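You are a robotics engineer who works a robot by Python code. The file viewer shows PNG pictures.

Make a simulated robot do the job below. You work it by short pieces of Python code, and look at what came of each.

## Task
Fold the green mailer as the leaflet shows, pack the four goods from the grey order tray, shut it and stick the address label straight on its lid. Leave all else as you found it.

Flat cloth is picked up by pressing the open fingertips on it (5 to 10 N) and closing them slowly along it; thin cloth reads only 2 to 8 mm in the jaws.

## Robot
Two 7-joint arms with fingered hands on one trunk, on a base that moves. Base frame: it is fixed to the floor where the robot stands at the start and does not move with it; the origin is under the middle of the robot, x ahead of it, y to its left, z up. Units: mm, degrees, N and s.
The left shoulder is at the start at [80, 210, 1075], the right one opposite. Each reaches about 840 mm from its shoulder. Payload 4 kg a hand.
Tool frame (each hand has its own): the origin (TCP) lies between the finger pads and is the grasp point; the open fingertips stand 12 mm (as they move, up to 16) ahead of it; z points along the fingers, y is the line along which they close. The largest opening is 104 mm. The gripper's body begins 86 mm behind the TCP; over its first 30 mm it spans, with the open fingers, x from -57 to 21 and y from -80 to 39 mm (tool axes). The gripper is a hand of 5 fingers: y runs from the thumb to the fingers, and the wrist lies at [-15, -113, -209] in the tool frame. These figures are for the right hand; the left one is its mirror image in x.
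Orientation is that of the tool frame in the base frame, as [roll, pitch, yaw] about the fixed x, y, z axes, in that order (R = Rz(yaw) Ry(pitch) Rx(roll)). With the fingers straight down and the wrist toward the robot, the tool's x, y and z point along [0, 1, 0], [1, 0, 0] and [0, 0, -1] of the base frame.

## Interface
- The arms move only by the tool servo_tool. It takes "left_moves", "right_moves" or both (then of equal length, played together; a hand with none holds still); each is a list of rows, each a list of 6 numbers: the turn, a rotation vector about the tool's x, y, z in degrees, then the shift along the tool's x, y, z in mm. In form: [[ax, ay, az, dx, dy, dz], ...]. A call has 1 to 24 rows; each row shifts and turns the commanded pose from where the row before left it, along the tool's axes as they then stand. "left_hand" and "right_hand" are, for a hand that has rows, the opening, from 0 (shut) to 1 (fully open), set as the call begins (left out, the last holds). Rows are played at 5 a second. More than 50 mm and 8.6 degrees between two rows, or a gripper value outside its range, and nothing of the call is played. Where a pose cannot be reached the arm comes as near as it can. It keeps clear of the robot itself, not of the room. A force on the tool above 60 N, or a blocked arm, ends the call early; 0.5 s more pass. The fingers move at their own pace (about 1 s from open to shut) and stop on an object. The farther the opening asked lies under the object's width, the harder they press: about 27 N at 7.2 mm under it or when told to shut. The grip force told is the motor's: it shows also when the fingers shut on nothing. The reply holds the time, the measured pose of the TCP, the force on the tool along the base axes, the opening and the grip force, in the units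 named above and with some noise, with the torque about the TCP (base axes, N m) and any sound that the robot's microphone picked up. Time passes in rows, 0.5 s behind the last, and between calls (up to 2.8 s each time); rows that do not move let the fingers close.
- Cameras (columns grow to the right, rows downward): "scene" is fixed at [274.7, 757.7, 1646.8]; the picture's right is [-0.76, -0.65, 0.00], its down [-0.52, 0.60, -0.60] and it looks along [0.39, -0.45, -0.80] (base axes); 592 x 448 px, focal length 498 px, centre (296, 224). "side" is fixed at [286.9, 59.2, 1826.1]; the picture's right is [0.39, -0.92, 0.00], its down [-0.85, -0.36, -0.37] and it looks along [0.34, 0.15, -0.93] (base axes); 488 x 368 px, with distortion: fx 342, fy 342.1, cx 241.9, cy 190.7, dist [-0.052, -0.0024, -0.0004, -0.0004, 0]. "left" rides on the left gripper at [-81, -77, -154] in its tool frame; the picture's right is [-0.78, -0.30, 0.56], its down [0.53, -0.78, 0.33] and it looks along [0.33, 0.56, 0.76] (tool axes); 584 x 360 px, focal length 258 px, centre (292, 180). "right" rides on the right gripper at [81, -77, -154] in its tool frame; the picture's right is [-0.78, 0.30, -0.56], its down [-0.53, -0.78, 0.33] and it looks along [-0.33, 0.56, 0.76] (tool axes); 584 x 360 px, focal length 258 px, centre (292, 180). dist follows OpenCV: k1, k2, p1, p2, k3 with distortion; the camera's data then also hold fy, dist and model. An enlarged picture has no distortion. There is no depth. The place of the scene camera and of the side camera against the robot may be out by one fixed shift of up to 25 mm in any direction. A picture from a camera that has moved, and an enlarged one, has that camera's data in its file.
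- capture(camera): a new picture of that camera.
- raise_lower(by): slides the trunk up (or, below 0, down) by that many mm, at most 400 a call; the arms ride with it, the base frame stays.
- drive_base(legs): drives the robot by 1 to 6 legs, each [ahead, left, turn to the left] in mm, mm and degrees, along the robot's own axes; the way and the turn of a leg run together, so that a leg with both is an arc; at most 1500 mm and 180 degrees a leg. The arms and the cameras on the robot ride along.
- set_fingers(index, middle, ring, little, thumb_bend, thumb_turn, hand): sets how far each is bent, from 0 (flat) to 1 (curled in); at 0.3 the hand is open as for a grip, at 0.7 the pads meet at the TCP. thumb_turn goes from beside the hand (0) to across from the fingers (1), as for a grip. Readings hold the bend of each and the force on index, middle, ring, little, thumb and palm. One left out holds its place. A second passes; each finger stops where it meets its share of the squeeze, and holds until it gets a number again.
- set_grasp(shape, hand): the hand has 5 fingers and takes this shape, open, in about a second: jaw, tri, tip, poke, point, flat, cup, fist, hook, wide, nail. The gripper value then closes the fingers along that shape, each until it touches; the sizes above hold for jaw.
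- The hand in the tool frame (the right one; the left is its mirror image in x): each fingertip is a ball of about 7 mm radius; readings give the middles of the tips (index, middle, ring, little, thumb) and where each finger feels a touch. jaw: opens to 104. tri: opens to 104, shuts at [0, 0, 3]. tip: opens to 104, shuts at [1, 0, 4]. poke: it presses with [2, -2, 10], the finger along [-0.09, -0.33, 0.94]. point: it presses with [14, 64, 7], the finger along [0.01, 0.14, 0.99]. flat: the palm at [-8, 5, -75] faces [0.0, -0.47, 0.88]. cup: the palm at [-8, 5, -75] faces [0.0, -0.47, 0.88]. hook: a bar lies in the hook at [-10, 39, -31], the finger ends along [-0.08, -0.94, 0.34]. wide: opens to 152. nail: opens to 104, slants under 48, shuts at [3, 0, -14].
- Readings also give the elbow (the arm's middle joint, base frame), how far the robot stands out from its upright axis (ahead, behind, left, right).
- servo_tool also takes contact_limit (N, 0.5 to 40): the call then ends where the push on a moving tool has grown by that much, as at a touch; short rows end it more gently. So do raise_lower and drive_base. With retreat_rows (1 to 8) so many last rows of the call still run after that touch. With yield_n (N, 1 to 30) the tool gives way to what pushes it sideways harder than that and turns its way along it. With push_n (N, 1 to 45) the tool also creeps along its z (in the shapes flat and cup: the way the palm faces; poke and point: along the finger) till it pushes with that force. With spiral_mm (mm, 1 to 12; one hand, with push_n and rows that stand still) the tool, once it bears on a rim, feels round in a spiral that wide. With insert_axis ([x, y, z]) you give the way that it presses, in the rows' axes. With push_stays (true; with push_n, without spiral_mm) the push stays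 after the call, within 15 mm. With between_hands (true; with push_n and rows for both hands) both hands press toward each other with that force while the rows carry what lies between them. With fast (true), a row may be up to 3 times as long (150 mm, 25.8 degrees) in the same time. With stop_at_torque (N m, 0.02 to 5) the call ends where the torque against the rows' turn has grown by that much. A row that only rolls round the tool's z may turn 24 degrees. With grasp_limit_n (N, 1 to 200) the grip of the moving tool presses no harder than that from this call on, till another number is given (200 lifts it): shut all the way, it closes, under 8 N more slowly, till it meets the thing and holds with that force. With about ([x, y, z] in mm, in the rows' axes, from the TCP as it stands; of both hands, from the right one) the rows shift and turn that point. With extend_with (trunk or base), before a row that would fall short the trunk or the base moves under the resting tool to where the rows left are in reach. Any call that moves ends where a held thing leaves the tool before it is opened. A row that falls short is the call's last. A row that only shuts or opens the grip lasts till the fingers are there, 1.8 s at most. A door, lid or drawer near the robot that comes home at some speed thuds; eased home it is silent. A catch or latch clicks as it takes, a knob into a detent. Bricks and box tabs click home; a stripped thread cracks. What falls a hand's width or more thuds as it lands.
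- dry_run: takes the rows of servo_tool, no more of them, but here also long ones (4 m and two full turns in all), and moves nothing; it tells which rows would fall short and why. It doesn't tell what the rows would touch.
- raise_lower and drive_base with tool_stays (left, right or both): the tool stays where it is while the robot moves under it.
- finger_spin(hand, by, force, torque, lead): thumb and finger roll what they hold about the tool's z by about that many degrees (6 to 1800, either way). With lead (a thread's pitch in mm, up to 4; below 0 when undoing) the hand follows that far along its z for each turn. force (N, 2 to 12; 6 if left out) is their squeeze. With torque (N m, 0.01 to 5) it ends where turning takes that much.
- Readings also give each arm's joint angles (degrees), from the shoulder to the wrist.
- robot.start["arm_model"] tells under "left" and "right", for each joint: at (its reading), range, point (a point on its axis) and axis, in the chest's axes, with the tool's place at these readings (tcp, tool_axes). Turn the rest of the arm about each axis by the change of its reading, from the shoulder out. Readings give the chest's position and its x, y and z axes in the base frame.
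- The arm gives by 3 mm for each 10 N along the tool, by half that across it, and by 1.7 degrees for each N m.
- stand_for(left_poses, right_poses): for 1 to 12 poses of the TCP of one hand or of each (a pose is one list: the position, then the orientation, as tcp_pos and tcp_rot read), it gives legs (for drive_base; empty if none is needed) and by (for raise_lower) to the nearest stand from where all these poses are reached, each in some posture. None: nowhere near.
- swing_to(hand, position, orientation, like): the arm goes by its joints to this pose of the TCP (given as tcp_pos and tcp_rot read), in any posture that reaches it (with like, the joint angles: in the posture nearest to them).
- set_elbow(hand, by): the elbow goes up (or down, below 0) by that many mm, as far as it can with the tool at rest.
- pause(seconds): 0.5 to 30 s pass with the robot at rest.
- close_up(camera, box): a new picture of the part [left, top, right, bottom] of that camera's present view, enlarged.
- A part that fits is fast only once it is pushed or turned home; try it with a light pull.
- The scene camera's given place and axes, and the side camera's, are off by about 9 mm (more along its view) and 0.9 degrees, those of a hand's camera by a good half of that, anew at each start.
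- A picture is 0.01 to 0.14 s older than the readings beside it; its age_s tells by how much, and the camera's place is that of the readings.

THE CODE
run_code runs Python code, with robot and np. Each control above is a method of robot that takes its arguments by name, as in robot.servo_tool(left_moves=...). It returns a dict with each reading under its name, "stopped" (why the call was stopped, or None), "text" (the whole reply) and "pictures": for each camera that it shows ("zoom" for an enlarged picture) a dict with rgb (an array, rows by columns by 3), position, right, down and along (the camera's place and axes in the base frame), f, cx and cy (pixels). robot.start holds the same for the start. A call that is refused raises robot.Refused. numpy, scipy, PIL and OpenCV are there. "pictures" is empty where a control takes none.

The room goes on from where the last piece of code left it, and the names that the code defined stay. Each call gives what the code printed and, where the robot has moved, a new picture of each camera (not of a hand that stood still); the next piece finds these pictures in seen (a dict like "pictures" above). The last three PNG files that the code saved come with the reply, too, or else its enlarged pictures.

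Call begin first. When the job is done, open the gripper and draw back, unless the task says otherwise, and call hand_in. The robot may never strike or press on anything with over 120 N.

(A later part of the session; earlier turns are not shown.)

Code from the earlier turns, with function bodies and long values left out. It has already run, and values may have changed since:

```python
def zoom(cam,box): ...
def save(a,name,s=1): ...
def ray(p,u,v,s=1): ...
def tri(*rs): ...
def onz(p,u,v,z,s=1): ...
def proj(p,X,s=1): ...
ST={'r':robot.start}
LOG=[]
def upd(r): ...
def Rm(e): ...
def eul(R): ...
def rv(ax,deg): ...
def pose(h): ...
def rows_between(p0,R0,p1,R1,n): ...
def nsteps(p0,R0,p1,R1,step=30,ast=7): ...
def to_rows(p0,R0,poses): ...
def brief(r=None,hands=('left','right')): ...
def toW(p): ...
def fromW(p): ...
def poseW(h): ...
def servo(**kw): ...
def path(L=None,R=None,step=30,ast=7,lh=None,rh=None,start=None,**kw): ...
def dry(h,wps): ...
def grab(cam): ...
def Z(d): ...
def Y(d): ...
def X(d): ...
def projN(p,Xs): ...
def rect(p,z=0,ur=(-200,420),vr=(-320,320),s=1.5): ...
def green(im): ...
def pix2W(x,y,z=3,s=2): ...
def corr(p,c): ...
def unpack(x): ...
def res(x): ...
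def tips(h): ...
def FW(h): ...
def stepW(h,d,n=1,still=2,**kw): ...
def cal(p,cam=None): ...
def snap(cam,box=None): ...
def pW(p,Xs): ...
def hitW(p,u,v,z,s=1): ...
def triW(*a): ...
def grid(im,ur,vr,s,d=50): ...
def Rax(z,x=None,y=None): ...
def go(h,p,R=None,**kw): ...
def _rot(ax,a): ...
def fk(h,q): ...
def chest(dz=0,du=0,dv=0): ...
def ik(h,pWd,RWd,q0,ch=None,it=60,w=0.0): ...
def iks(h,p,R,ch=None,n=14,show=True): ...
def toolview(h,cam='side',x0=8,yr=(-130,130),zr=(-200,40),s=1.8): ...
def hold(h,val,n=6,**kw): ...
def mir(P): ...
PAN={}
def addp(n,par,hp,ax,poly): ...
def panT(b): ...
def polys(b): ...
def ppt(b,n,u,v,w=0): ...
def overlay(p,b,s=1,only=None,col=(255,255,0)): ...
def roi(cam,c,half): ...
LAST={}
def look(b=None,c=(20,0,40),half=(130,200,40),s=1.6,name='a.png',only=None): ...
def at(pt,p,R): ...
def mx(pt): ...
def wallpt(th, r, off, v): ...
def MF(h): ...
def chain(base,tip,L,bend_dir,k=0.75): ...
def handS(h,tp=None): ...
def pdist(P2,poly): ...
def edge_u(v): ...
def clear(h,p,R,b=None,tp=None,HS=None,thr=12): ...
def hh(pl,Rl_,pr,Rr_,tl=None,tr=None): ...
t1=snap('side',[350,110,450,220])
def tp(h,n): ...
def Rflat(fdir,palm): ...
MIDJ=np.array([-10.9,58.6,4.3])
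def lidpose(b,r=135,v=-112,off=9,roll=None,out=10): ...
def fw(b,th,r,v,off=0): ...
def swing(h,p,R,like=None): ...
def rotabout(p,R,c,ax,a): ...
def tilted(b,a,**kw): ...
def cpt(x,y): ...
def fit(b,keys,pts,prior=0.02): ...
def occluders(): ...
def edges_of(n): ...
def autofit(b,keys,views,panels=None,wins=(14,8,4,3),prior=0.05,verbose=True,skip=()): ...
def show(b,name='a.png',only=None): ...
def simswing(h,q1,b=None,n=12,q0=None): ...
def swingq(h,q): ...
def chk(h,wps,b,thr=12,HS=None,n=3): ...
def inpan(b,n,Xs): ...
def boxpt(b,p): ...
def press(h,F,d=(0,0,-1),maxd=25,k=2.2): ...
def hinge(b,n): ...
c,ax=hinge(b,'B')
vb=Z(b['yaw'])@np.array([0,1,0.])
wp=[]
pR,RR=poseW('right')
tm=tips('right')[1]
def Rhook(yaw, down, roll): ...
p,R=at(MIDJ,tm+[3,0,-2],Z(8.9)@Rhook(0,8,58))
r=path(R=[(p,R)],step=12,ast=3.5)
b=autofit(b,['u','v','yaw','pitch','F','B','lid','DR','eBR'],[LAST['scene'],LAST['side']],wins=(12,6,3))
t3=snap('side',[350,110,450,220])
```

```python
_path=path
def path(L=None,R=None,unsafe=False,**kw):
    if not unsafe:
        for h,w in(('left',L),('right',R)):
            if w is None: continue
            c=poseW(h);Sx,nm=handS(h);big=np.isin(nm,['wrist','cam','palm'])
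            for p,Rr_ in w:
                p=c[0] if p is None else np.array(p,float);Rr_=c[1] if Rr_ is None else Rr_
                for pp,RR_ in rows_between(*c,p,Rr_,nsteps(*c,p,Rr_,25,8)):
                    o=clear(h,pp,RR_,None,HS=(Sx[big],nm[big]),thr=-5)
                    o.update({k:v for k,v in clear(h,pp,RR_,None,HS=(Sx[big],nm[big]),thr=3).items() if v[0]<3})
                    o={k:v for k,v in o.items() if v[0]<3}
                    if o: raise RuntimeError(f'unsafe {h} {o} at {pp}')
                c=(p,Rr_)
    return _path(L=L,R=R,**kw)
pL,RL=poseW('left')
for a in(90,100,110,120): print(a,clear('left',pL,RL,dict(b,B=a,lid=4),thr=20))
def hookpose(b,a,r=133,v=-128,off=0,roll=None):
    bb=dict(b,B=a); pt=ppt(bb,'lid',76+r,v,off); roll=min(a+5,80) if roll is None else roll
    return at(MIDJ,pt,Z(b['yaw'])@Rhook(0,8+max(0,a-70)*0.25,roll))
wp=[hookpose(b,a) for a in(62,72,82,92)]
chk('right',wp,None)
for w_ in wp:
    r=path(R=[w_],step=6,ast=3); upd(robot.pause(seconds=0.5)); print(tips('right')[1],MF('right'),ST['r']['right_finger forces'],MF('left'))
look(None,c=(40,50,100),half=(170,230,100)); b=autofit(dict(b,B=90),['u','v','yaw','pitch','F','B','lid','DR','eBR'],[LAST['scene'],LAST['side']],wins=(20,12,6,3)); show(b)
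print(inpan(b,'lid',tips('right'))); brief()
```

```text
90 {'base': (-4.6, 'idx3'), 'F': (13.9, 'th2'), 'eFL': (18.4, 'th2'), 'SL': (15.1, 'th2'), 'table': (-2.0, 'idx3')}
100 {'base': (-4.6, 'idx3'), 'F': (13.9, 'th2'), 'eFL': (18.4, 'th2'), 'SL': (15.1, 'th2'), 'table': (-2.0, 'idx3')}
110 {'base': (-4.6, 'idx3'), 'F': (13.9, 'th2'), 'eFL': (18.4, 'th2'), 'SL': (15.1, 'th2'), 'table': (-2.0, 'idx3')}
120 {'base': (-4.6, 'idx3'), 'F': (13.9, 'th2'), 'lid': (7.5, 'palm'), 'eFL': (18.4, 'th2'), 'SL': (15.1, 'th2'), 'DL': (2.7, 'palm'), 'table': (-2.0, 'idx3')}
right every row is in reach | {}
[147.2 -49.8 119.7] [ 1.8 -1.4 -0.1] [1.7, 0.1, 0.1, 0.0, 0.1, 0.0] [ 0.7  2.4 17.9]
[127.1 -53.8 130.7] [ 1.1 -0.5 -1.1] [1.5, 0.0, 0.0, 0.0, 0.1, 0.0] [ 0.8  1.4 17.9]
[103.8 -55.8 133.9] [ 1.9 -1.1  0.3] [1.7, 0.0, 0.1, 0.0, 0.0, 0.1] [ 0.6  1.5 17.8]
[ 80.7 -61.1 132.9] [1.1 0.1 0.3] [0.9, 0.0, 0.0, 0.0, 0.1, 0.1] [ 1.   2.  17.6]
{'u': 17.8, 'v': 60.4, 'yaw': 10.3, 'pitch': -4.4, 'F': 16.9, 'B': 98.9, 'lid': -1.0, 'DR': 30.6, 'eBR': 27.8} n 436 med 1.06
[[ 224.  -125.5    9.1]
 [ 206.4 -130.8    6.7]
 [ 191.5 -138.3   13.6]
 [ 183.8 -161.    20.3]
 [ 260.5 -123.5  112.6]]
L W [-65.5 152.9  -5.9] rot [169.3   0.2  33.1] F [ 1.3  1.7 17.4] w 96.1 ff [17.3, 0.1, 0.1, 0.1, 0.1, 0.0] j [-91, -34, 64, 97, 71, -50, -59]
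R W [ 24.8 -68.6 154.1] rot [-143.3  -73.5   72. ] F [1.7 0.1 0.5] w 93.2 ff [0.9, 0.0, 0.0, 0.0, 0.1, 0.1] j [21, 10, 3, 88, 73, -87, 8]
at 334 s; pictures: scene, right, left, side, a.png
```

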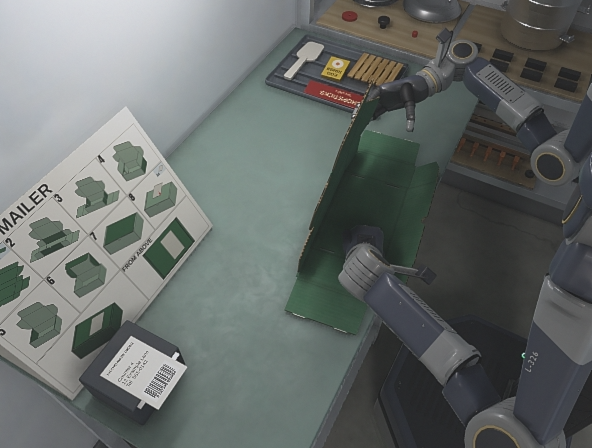

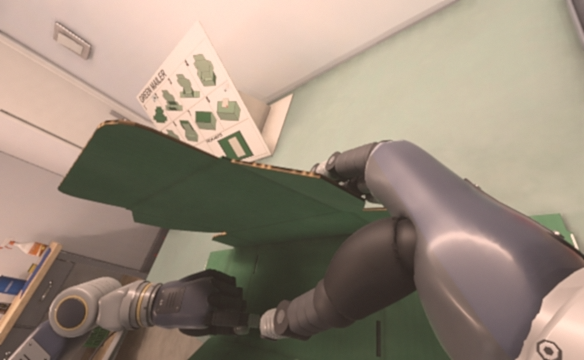

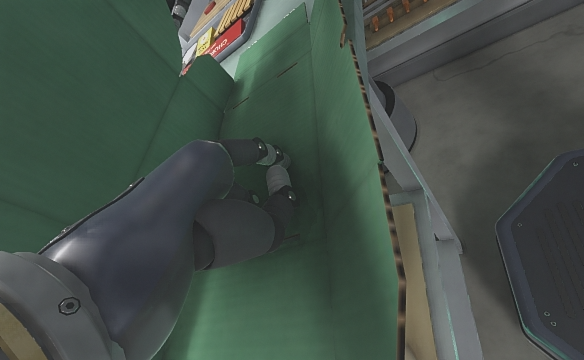

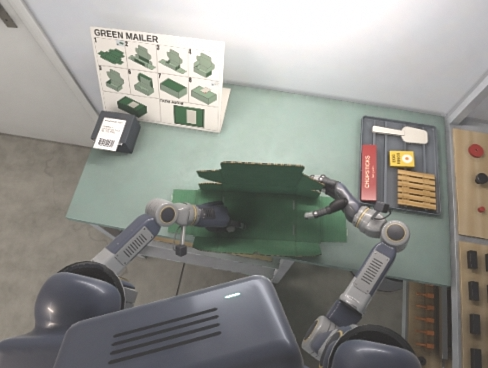

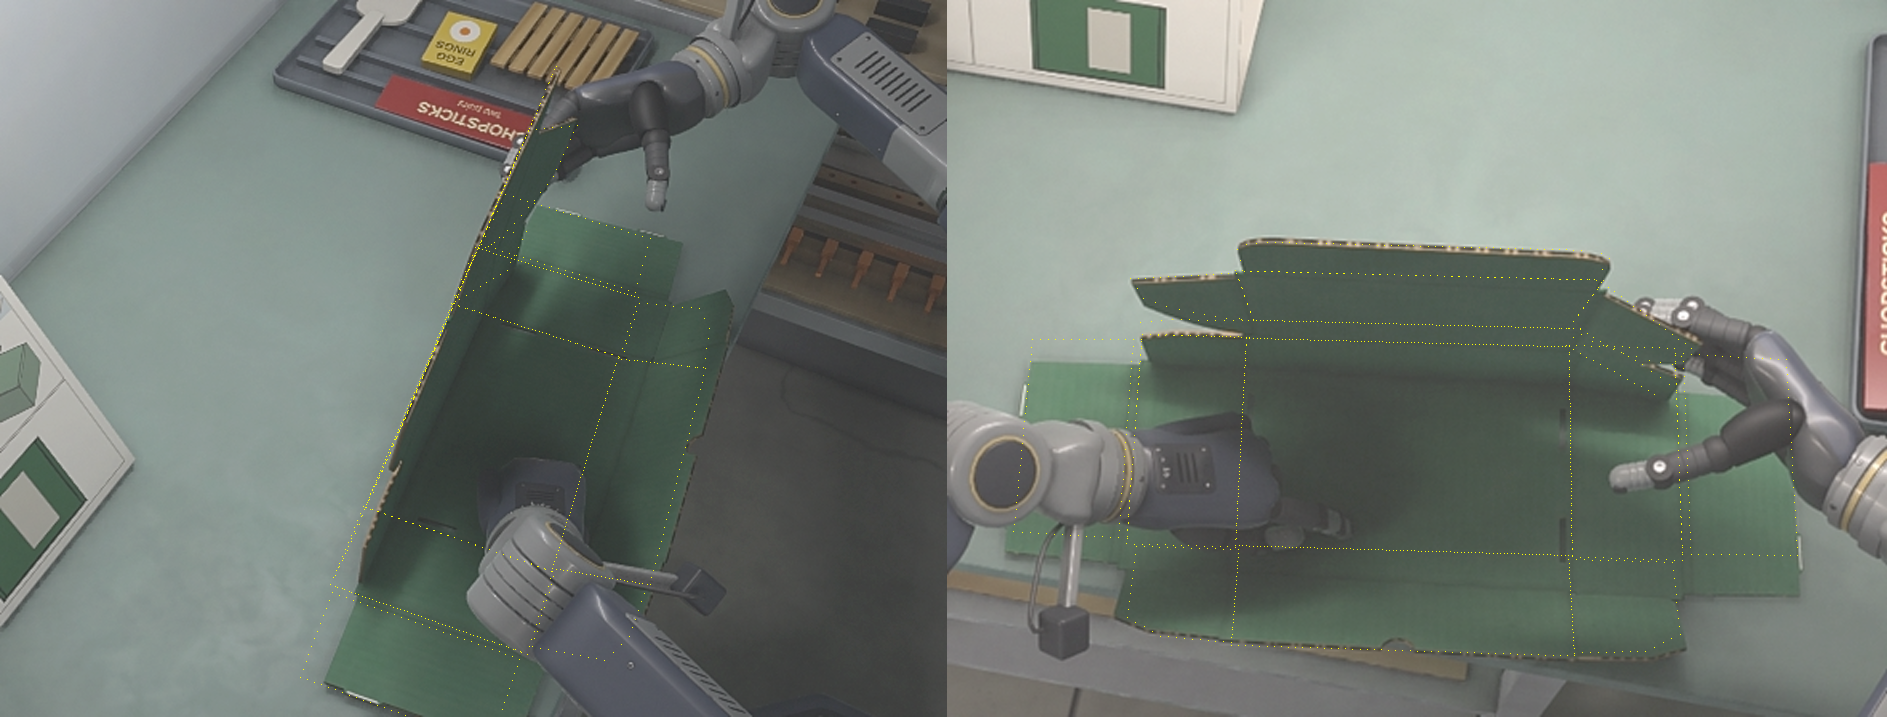

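```python
b=dict(b,u=-6.1,v=57.0,yaw=8.8,pitch=0,F=42.5,B=88,lid=3,DR=25,eBR=8)
b=autofit(b,['B','lid','DR','eBR'],[LAST['scene'],LAST['side']],wins=(12,6,3)); print(inpan(b,'lid',tips('right')))
wp=[hookpose(b,a,r=130,v=-124,off=-2) for a in(100,109,118)]
chk('right',wp,dict(b,B=118))
for w_ in wp:
    r=path(R=[w_],step=6,ast=3); upd(robot.pause(seconds=0.5)); print(tips('right')[1],MF('right'),ST['r']['right_finger forces'],MF('left'))
look(None,c=(20,50,100),half=(170,230,100)); b=autofit(dict(b,B=115),['B','lid','DR'],[LAST['scene'],LAST['side']],panels=['B','lid','T','DL','DR','eBL'],wins=(14,8,4)); show(b)
print(inpan(b,'lid',tips('right'))); brief()
```

```text
{'B': 87.5, 'lid': 7.1, 'DR': 11.5, 'eBR': 12.1} n 474 med 0.69
[[ 225.5 -124.9   12. ]
 [ 208.3 -130.     7.1]
 [ 192.6 -137.6   11.8]
 [ 184.1 -160.4   16.8]
 [ 247.8 -125.7  119.5]]
right every row is in reach | {'DR': (-8.0, 'rng3', [-32.0, -69.0, 135.0]), 'lid': (3.9, 'idx3', [-32.0, -69.0, 135.0])}
[ 62.6 -58.2 129.3] [ 1.3 -1.2  0.2] [1.2, 0.1, 0.5, 0.1, 0.0, 0.1] [ 0.5  1.8 18.4]
[ 42.  -61.6 123.3] [1.6 0.4 0.8] [0.1, 0.0, 1.8, 0.0, 0.0, 0.0] [ 0.8  1.3 18.2]
[ 23.7 -65.5 113.9] [ 1.  -0.4  0.5] [0.0, 0.0, 1.4, 0.0, 0.0, 0.0] [ 0.5  0.8 17.1]
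{'B': 111.0, 'lid': 12.2, 'DR': 18.4} n 212 med 0.92
[[ 220.4 -120.    -0.7]
 [ 207.6 -125.6    9.1]
 [ 195.9 -133.4   20.2]
 [ 194.  -158.3   27.4]
 [ 295.  -117.5   89.8]]
L W [-64.9 152.1  -5.7] rot [169.3   0.2  32.9] F [ 1.4  0.8 16.8] w 95.9 ff [17.1, 0.0, 0.0, 0.0, 0.0, 0.0] j [-91, -34, 64, 97, 71, -50, -59]
R W [-32.7 -70.5 134.5] rot [-155.   -67.9   82.9] F [ 1.5 -0.3  1.3] w 95.3 ff [0.0, 0.0, 1.4, 0.0, 0.0, 0.0] j [23, -1, 4, 99, 68, -90, 4]
at 341 s; pictures: scene, right, side, a.png
```

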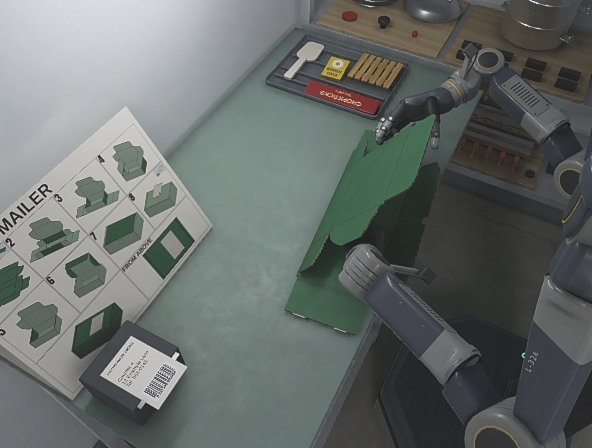

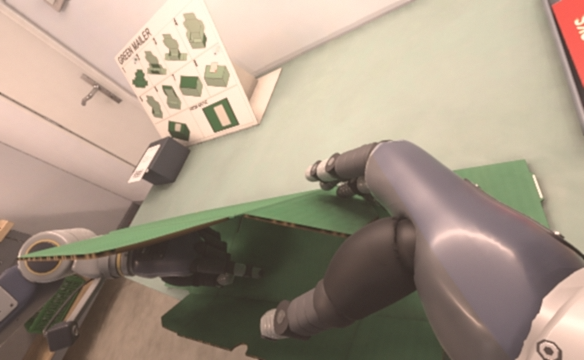

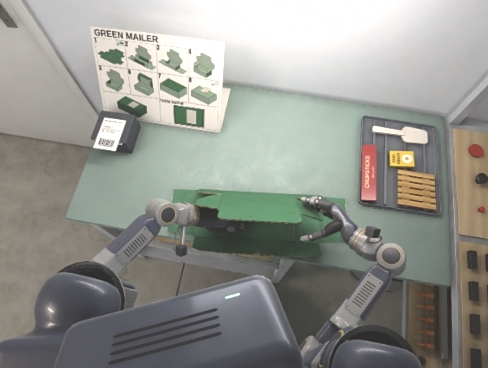

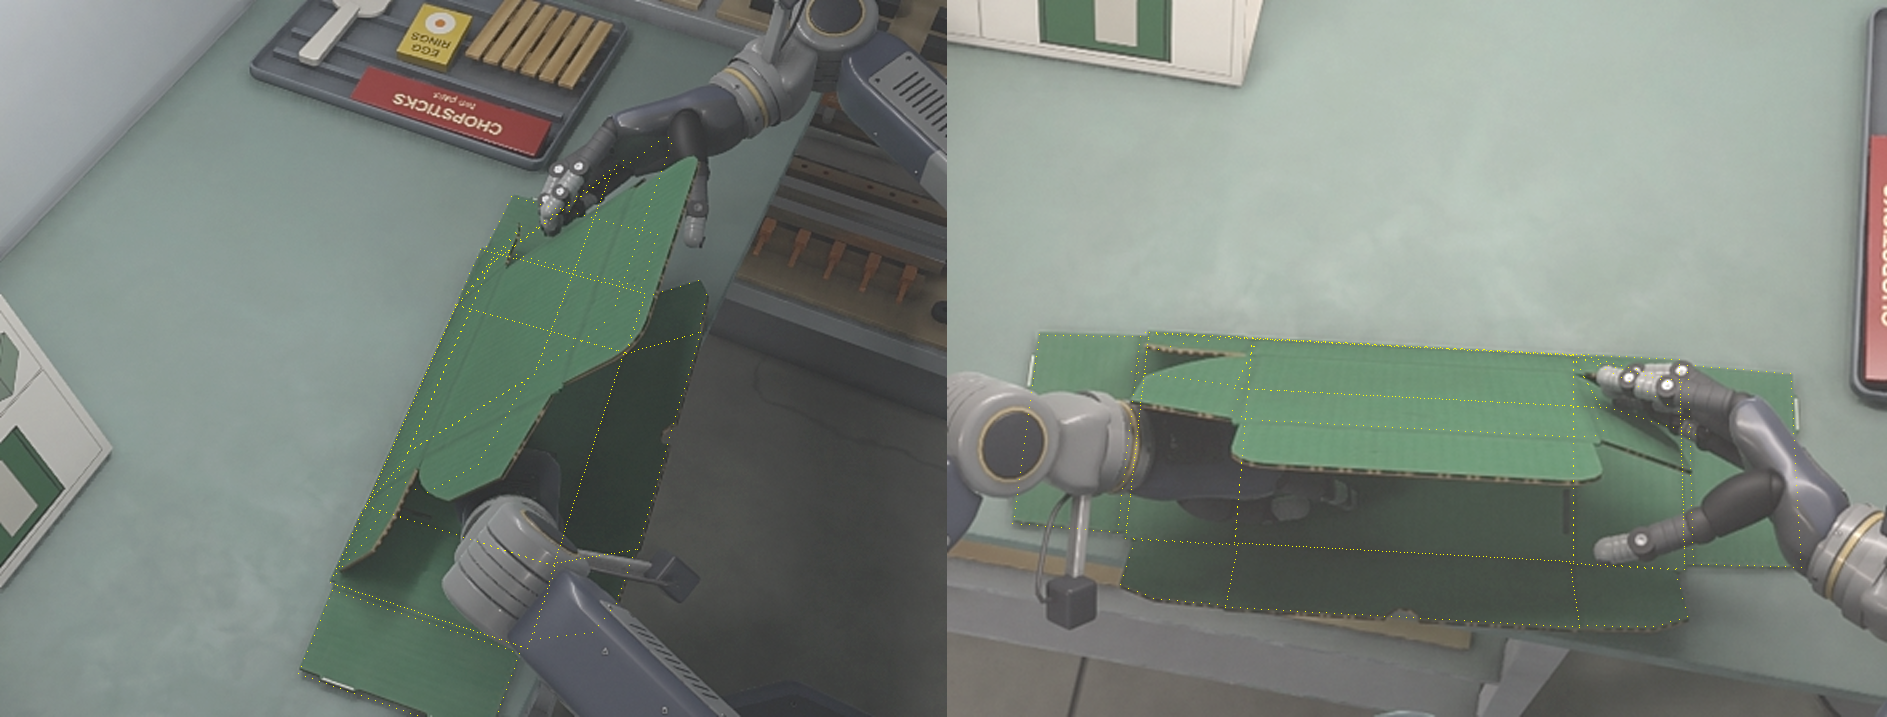

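```python
b=dict(b,lid=4)
wp=[hookpose(b,a,r=130,v=-124,off=-2) for a in(105,92,80,68)]
for w_ in wp:
    r=path(R=[w_],step=6,ast=3); upd(robot.pause(seconds=0.5)); print(tips('right')[1],MF('right'),ST['r']['right_finger forces'])
upd(robot.pause(seconds=3))
look(None,c=(20,50,100),half=(170,230,100)); b=autofit(dict(b,B=85,lid=2,DR=12),['B','lid','DR','eBR'],[LAST['scene'],LAST['side']],panels=['B','lid','T','DL','DR','eBL','eBR'],wins=(20,10,4)); show(b)
print(inpan(b,'lid',tips('right')))
```

```text
[ 55.7 -59.7 126. ] [ 0.4  0.3 -0.2] [0.0, 0.1, 0.2, 0.2, 0.1, 0.0]
[ 81.  -55.9 131.6] [-0.   0.1  0.1] [0.1, 0.0, 0.3, 0.0, 0.0, 0.0]
[110.2 -49.1 129.9] [-0.5  0.3  0.1] [0.0, 0.1, 0.1, 0.1, 0.0, 0.0]
[134.1 -48.4 124.5] [-0.4 -0.   0.1] [0.1, 0.1, 0.0, 0.1, 0.0, 0.0]
{'B': 90.9, 'lid': -4.7, 'DR': 25.0, 'eBR': 6.0} n 192 med 1.18
[[ 219.1 -123.5  -46.4]
 [ 202.2 -125.6  -44.2]
 [ 186.9 -131.1  -40.3]
 [ 174.9 -152.8  -34.3]
 [ 238.6 -121.7   69.3]]
at 354 s; pictures: scene, right, side, a.png
```

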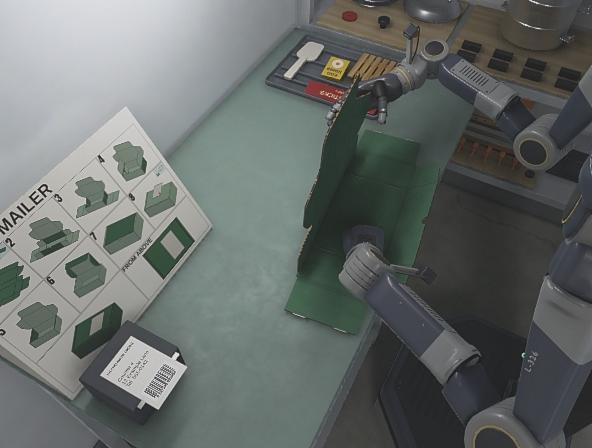

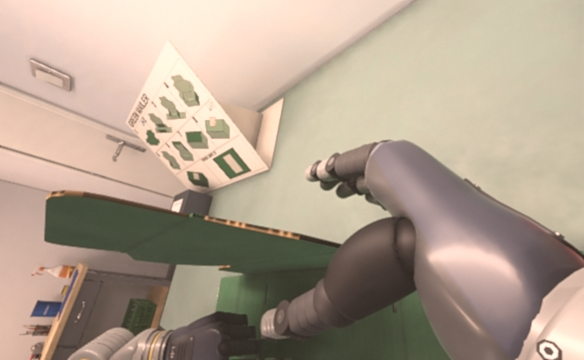

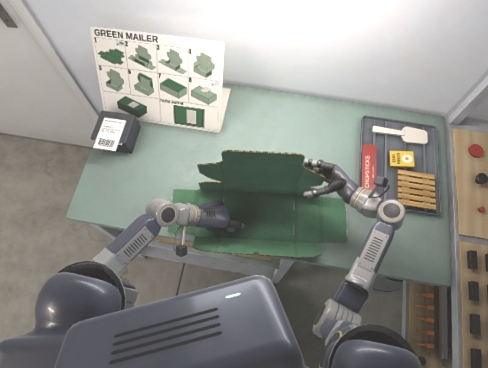

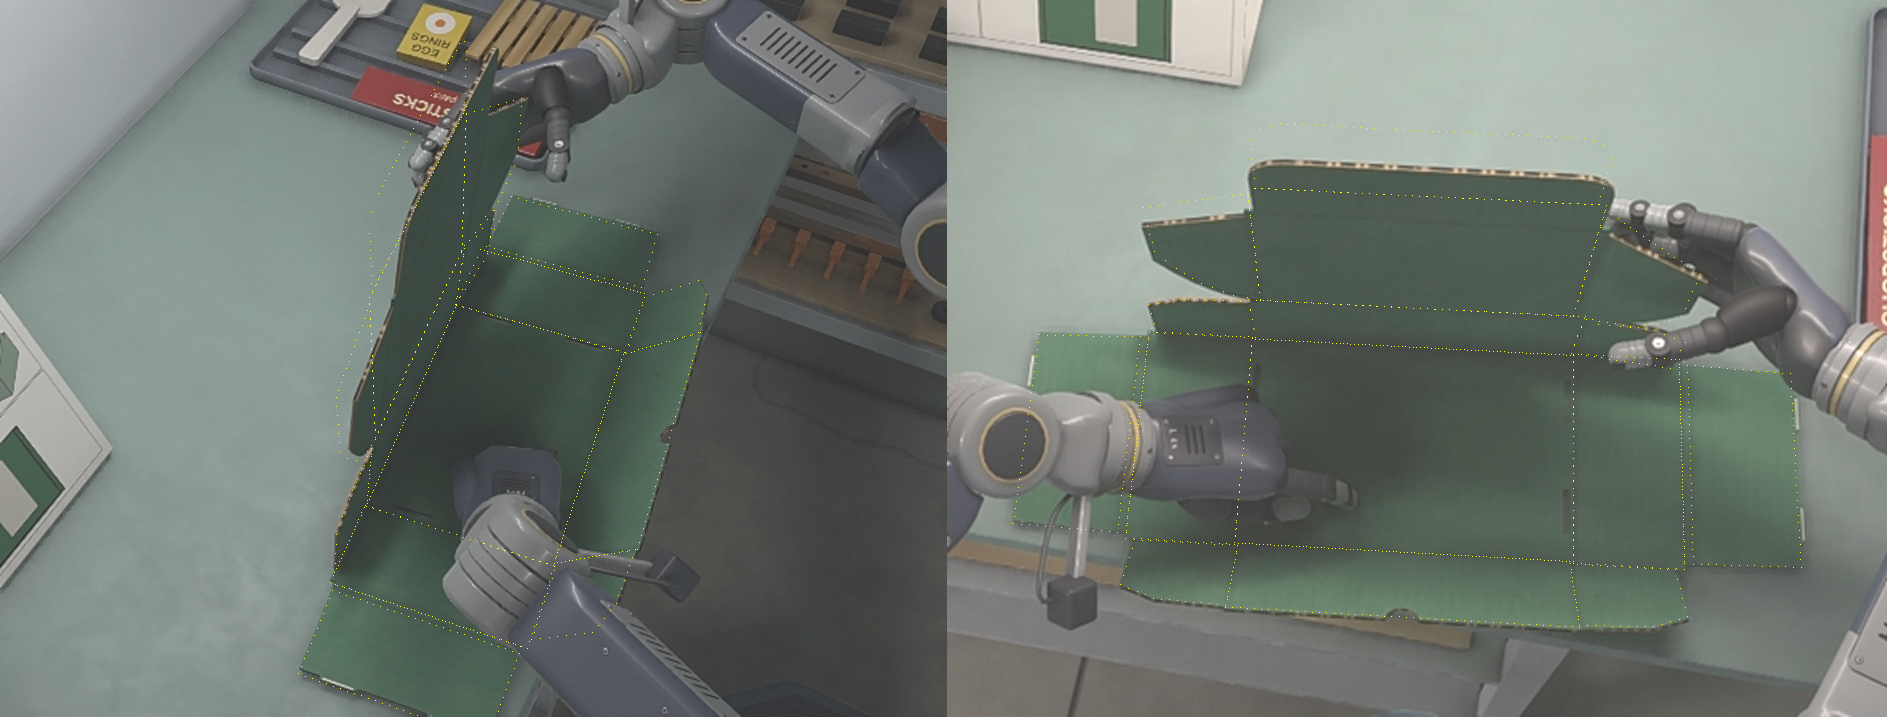

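```python
b=autofit(dict(b,B=91,lid=1,DR=15),['B','lid','DR','eBR','DL','eBL'],[LAST['scene'],LAST['side']],panels=['B','lid','T','DL','DR','eBL','eBR'],wins=(8,5,3)); show(b)
```

```text
{'B': 90.8, 'lid': 1.3, 'DR': 17.4, 'eBR': 6.3, 'DL': -0.5, 'eBL': -0.1} n 223 med 0.68
at 354 s; pictures: a.png
```

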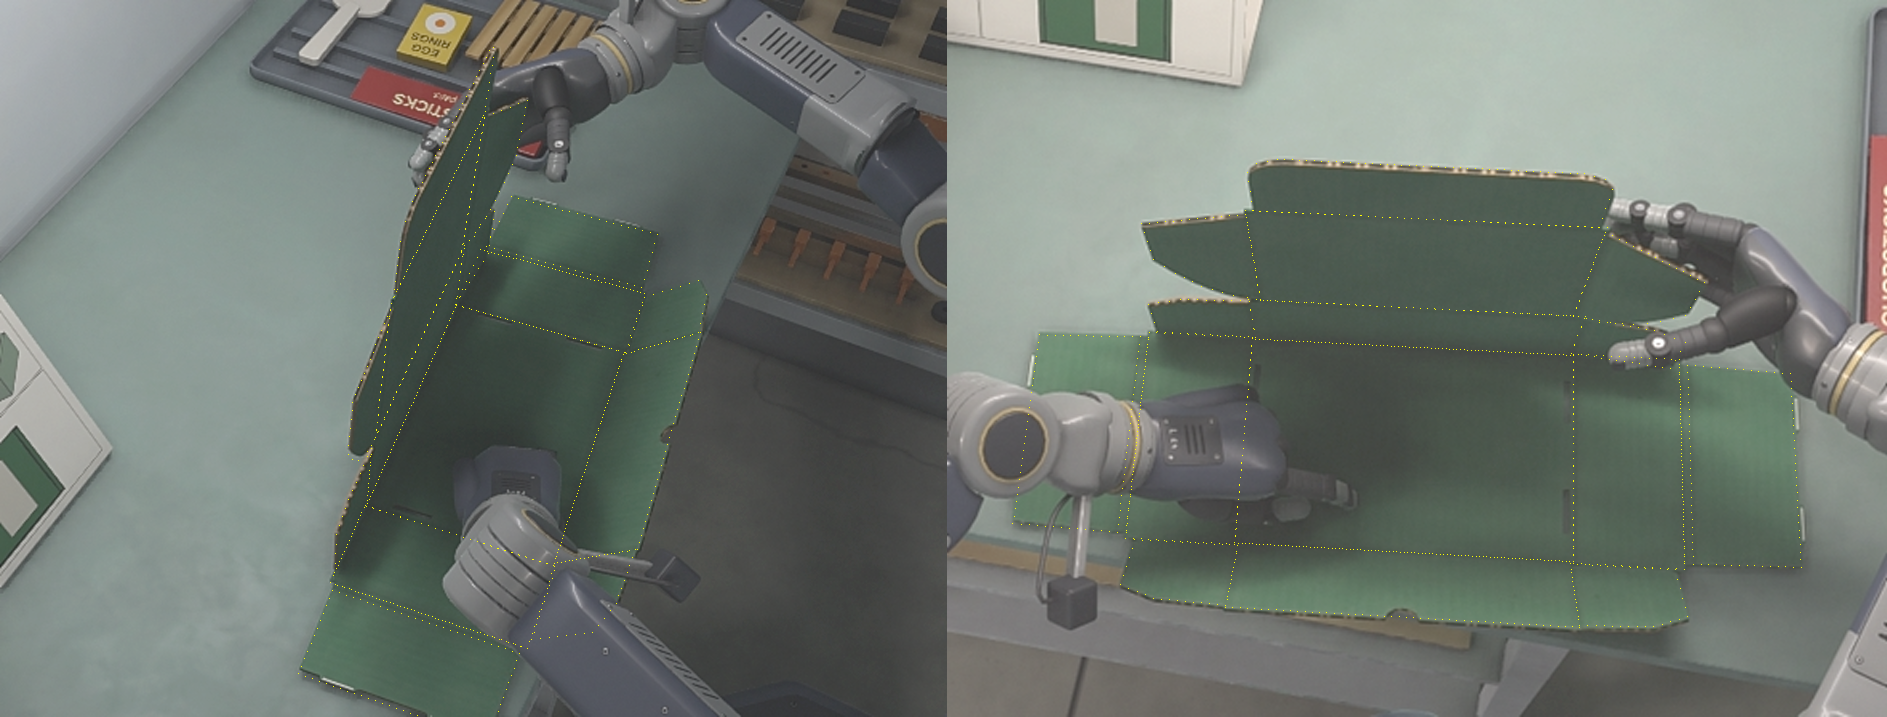

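```python
TH=np.array([-0.3,-59.5,2.6])
Rt=Z(b['yaw'])@Rhook(-10,10,85)
def thpose(B,DR,off=9.5): return at(TH,ppt(dict(b,B=B,DR=DR),'DR',222,-158,off),Rt)
wp=[thpose(91,17,30),thpose(91,17,12)]
chk('right',wp+[thpose(76,10)],b)
path(R=wp,step=12)
for B_,D_ in[(86,15),(81,12),(77,8)]:
    r=path(R=[thpose(B_,D_)],step=4); upd(robot.pause(seconds=0.5)); print(tips('right')[4],MF('right'),ST['r']['right_finger forces'])
look(None,c=(20,50,100),half=(170,230,100)); b1=autofit(dict(b,B=77,DR=8),['B','lid','DR'],[LAST['scene'],LAST['side']],panels=['B','lid','T','DL','DR','eBL','eBR'],wins=(10,5,3))
path(R=[thpose(91,17,25)],step=6); upd(robot.pause(seconds=2))
look(None,c=(20,50,100),half=(170,230,100)); b=autofit(dict(b,B=87,DR=14),['B','lid','DR'],[LAST['scene'],LAST['side']],panels=['B','lid','T','DL','DR','eBL','eBR'],wins=(10,5,3)); show(b)
```

```text
right every row is in reach | {'DR': (-6.9, 'th3', [119.0, -71.0, 142.0])}
[ 80.1 -87.5 148.1] [-0.1 -0.1 -0.2] [0.0, 0.0, 0.0, 0.0, 0.1, 0.1]
[ 93.5 -83.  149.5] [-0.5  0.  -0.1] [0.1, 0.0, 0.1, 0.0, 0.4, 0.0]
[108.8 -85.4 147.8] [-0.3 -0.1  0. ] [0.0, 0.0, 0.1, 0.0, 0.1, 0.0]
{'B': 73.4, 'lid': 0.7, 'DR': 12.4} n 238 med 0.69
{'B': 78.4, 'lid': 18.7, 'DR': 13.7} n 121 med 1.28
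at 370 s; pictures: scene, right, side, a.png
```

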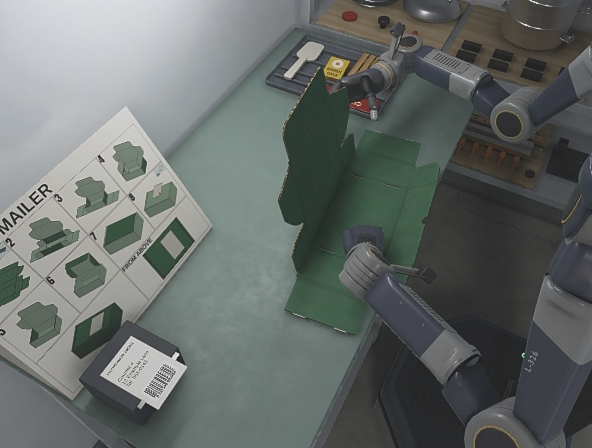

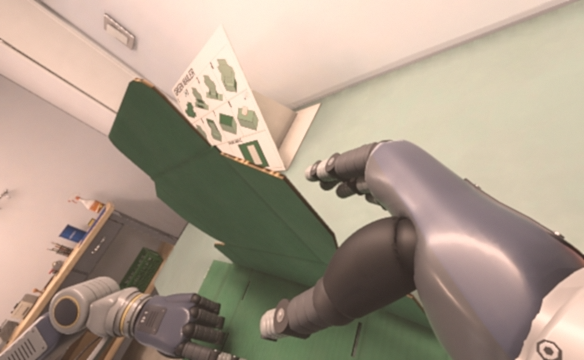

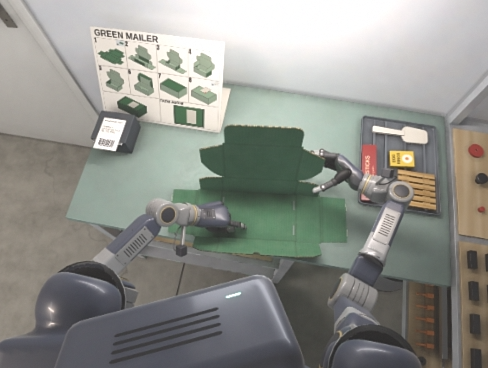

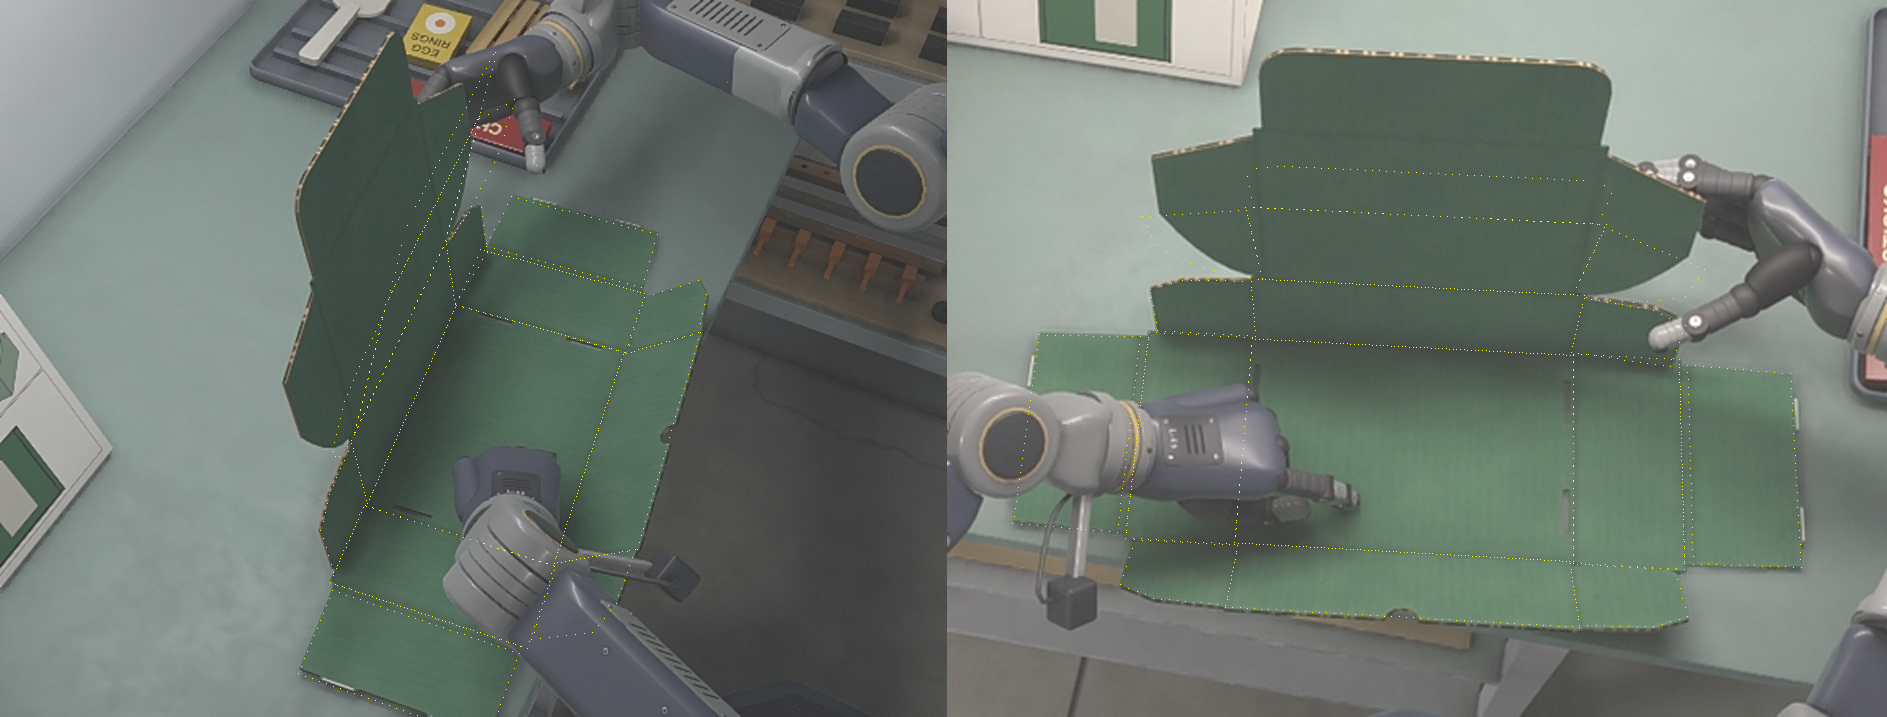

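```python
b.update(B=78,lid=0.7,DR=12)
def thpose(B,DR,off=9.5): return at(TH,ppt(dict(b,B=B,DR=DR),'DR',225,-160,off),Rt)
wp=[thpose(78,12,12),thpose(70,4),thpose(63,-4)]
chk('right',wp,dict(b,B=63,DR=-4))
for w_ in wp:
    r=path(R=[w_],step=5); upd(robot.pause(seconds=0.5)); print(tips('right')[4],MF('right'),ST['r']['right_finger forces'])
look(None,c=(60,50,100),half=(170,230,100)); b1=autofit(dict(b,B=62,DR=0),['B','lid','DR'],[LAST['scene'],LAST['side']],panels=['B','lid','T','DL','DR','eBL','eBR'],wins=(10,5,3))
path(R=[thpose(84,12,25)],step=6); upd(robot.pause(seconds=2))
look(None,c=(60,50,100),half=(170,230,100)); b=autofit(dict(b,B=75,DR=6),['B','lid','DR'],[LAST['scene'],LAST['side']],panels=['B','lid','T','DL','DR','eBL','eBR'],wins=(12,6,3)); show(b)
```

```text
right right hand would fall short: row 3 (row 3: joint 4 at its end (1 is at the shoulder); short by 16.0 mm and 0.0 degrees; the last pose is in reach with the trunk moved by -50.0 mm; with extend_with the robot looks for a place from  | {'DR': (-8.0, 'idx1', [124.0, -70.0, 144.0])}
[100.7 -86.2 151.8] [-0.2 -0.   0.1] [0.0, 0.0, 0.0, 0.0, 0.0, 0.0]
[131.5 -85.8 146.6] [-0.2 -0.3  0.6] [0.1, 0.0, 0.0, 0.0, 0.4, 0.0]
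extra {'right hand out of reach, approached as far as the arm can': 'row 3 (row 3: joint 4 at its end (1 is at the shoulder); short by 4.0 mm and 0.0 degrees)'}
[143.  -81.5 141.7] [-0.6  0.1 -0. ] [0.1, 0.0, 0.0, 0.0, 0.2, 0.0]
{'B': 63.1, 'lid': -1.0, 'DR': 10.2} n 291 med 0.71
{'B': 69.0, 'lid': 8.0, 'DR': 0.8} n 205 med 1.14
at 386 s; pictures: scene, right, left, side, a.png
```

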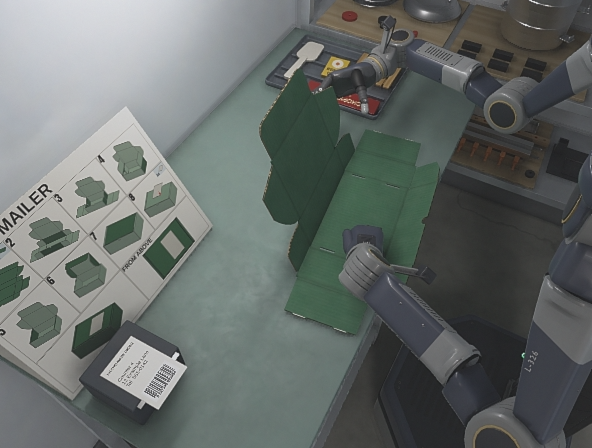

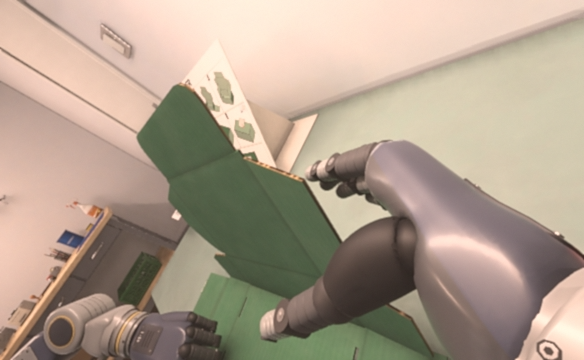

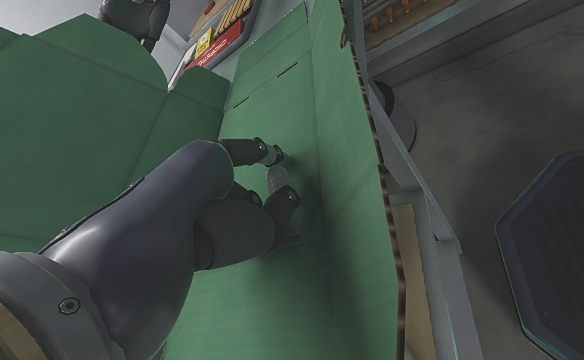

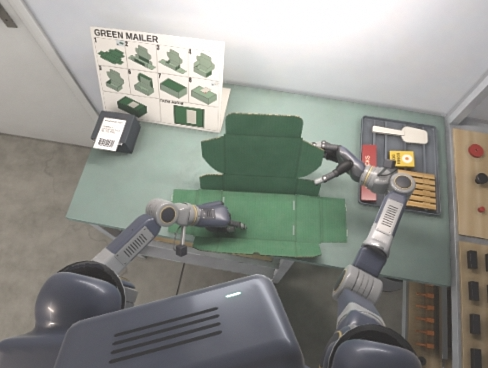

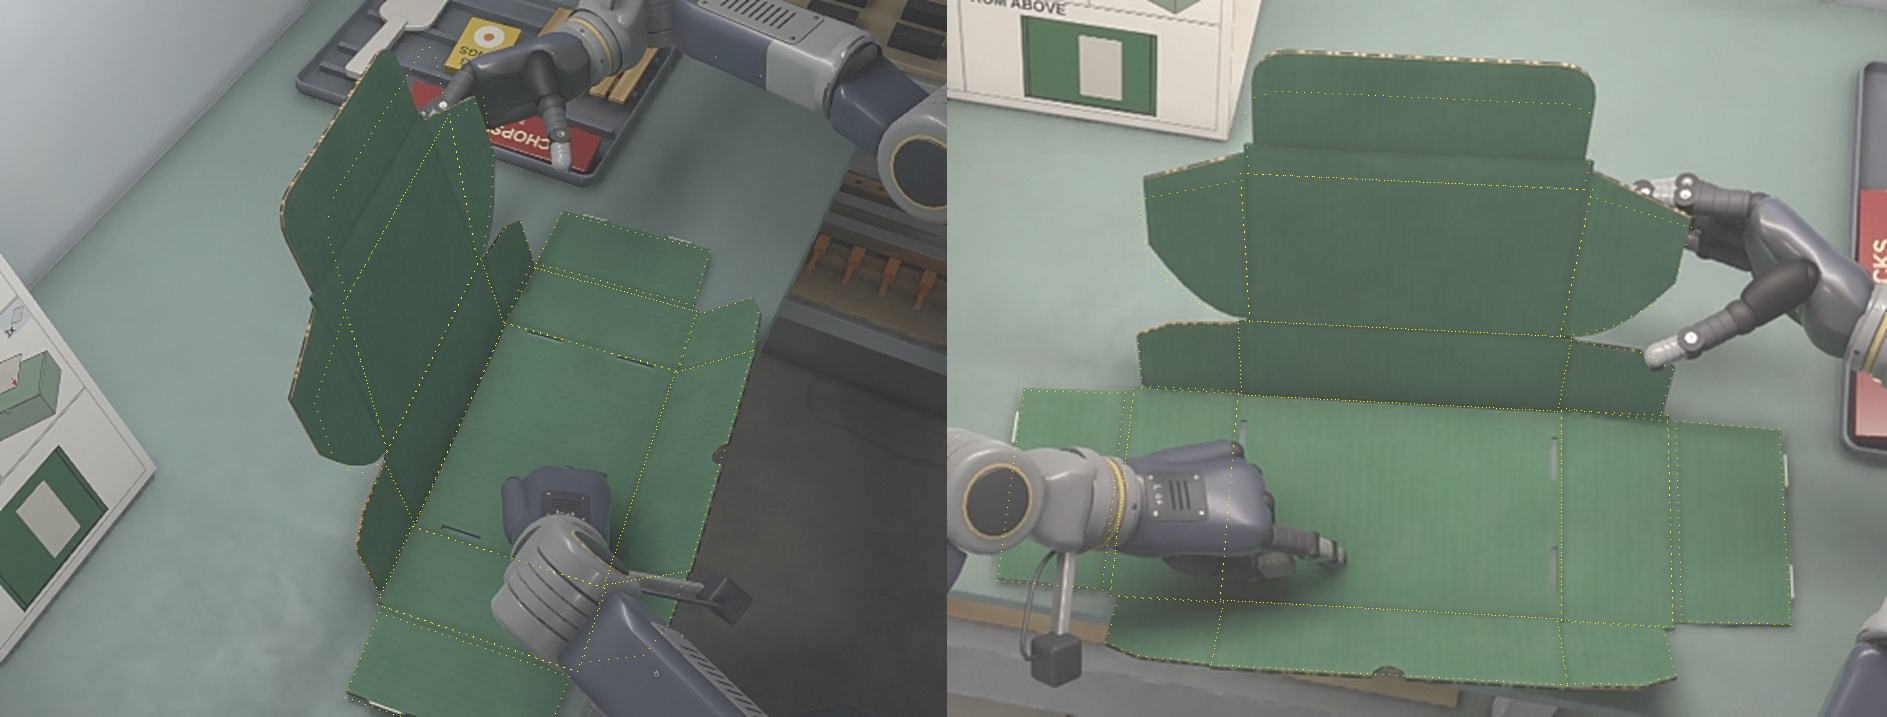

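```python
b=autofit(dict(b,B=69,lid=0,DR=12),['B','lid','DR'],[LAST['scene'],LAST['side']],panels=['B','lid','T','DL','DR','eBL','eBR'],wins=(8,5,3))
def hookpose(b,a,r=130,v=-97,off=-9):
    bb=dict(b,B=a); pt=ppt(bb,'lid',76+r,v,off); roll=min(a+3,96)
    return at(MIDJ,pt,Z(b['yaw'])@Rhook(-10,3,roll))
HSr=handS('right')
for a in(69,90,105,116):
    p,R=hookpose(b,a); print(a,clear('right',p,R,dict(b,B=a),HS=HSr,thr=15),(p+R@[-15,-113,-209]))
wp=[hookpose(b,69,v=-135,off=-22),hookpose(b,69,off=-18)]
chk('right',wp+[hookpose(b,a) for a in(80,95,116)],b)
```

```text
{'B': 68.6, 'lid': -0.5, 'DR': 11.6} n 295 med 0.69
69 {'lid': (-3.7, 'idx3'), 'DR': (-4.0, 'idx2')} [  50.7 -271.   179.5]
90 {'lid': (-3.0, 'idx3'), 'DR': (-3.2, 'idx2')} [   0.1 -283.2  129.4]
105 {'lid': (-0.8, 'rng3'), 'DR': (-2.9, 'lit2')} [ -32.5 -288.6  118.5]
116 {'lid': (-3.9, 'rng3'), 'DR': (-8.3, 'lit2')} [ -56.2 -292.2  111.5]
right every row is in reach | {'DR': (-10.2, 'mid1', [63.0, -44.0, 146.0]), 'lid': (-7.7, 'idx3', [86.0, -39.0, 145.0])}
at 388 s; pictures: scene, left, side
```

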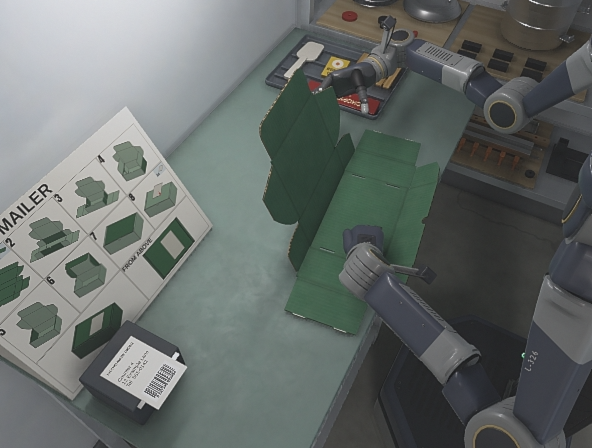

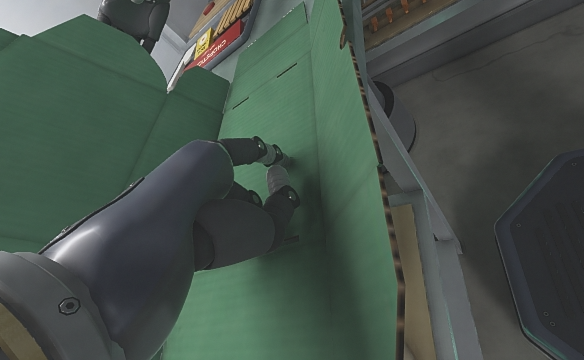

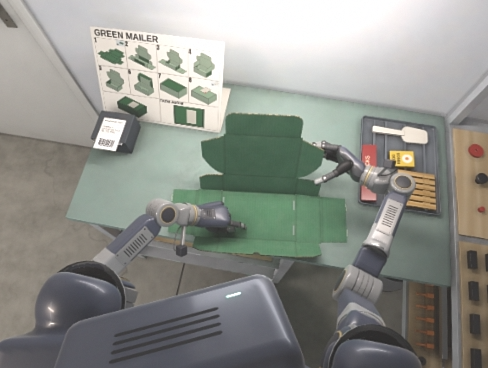

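```python
path(R=wp,step=10)
for a in(80,92,104,111,117):
    r=path(R=[hookpose(b,a,off=-11 if a<100 else -10)],step=6,ast=3); upd(robot.pause(seconds=0.5)); print(a,tips('right')[1],MF('right'),ST['r']['right_finger forces'],MF('left'))
look(None,c=(20,50,100),half=(170,230,100),name='b.png')
b1=autofit(dict(b,B=115,lid=3),['B','lid'],[LAST['scene'],LAST['side']],panels=['lid','T','DL','DR','eBL'],wins=(8,5,3)); show(b1,'b.png')
path(R=[hookpose(b,a) for a in(100,88,78)],step=6,ast=3); upd(robot.pause(seconds=2))
look(None,c=(20,50,100),half=(170,230,100)); b=autofit(dict(b,B=87,lid=0),['B','lid','DR'],[LAST['scene'],LAST['side']],panels=['B','lid','T','DL','DR','eBL','eBR'],wins=(10,5,3),prior=0.3); show(b)
```

```text
80 [118.9 -23.8 127.9] [0.1 0.  0.3] [0.0, 0.0, 0.1, 0.0, 0.1, 0.0] [ 0.4  0.1 17.1]
92 [ 92.1 -26.8 131.2] [ 0.3 -0.1 -0.3] [0.5, 0.1, 0.0, 0.1, 0.0, 0.1] [ 0.3  0.4 18.1]
104 [ 63.2 -32.4 130.5] [0.4 0.2 0. ] [0.1, 0.0, 0.2, 0.5, 0.0, 0.0] [-0.1  0.5 17.5]
111 [ 48.4 -31.9 125.4] [ 1.8 -0.3  0.4] [0.0, 0.0, 0.0, 1.7, 0.0, 0.0] [ 0.1  0.1 17.3]
117 [ 35.4 -34.2 124.4] [1.7 0.1 0.5] [0.0, 0.0, 1.0, 0.5, 0.0, 0.1] [ 0.2  0.5 17.8]
{'B': 115.1, 'lid': 3.3} n 218 med 1.03
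{'B': 88.0, 'lid': 1.5, 'DR': 17.3} n 222 med 0.7
at 409 s; pictures: scene, right, left, side, b.png, a.png
```

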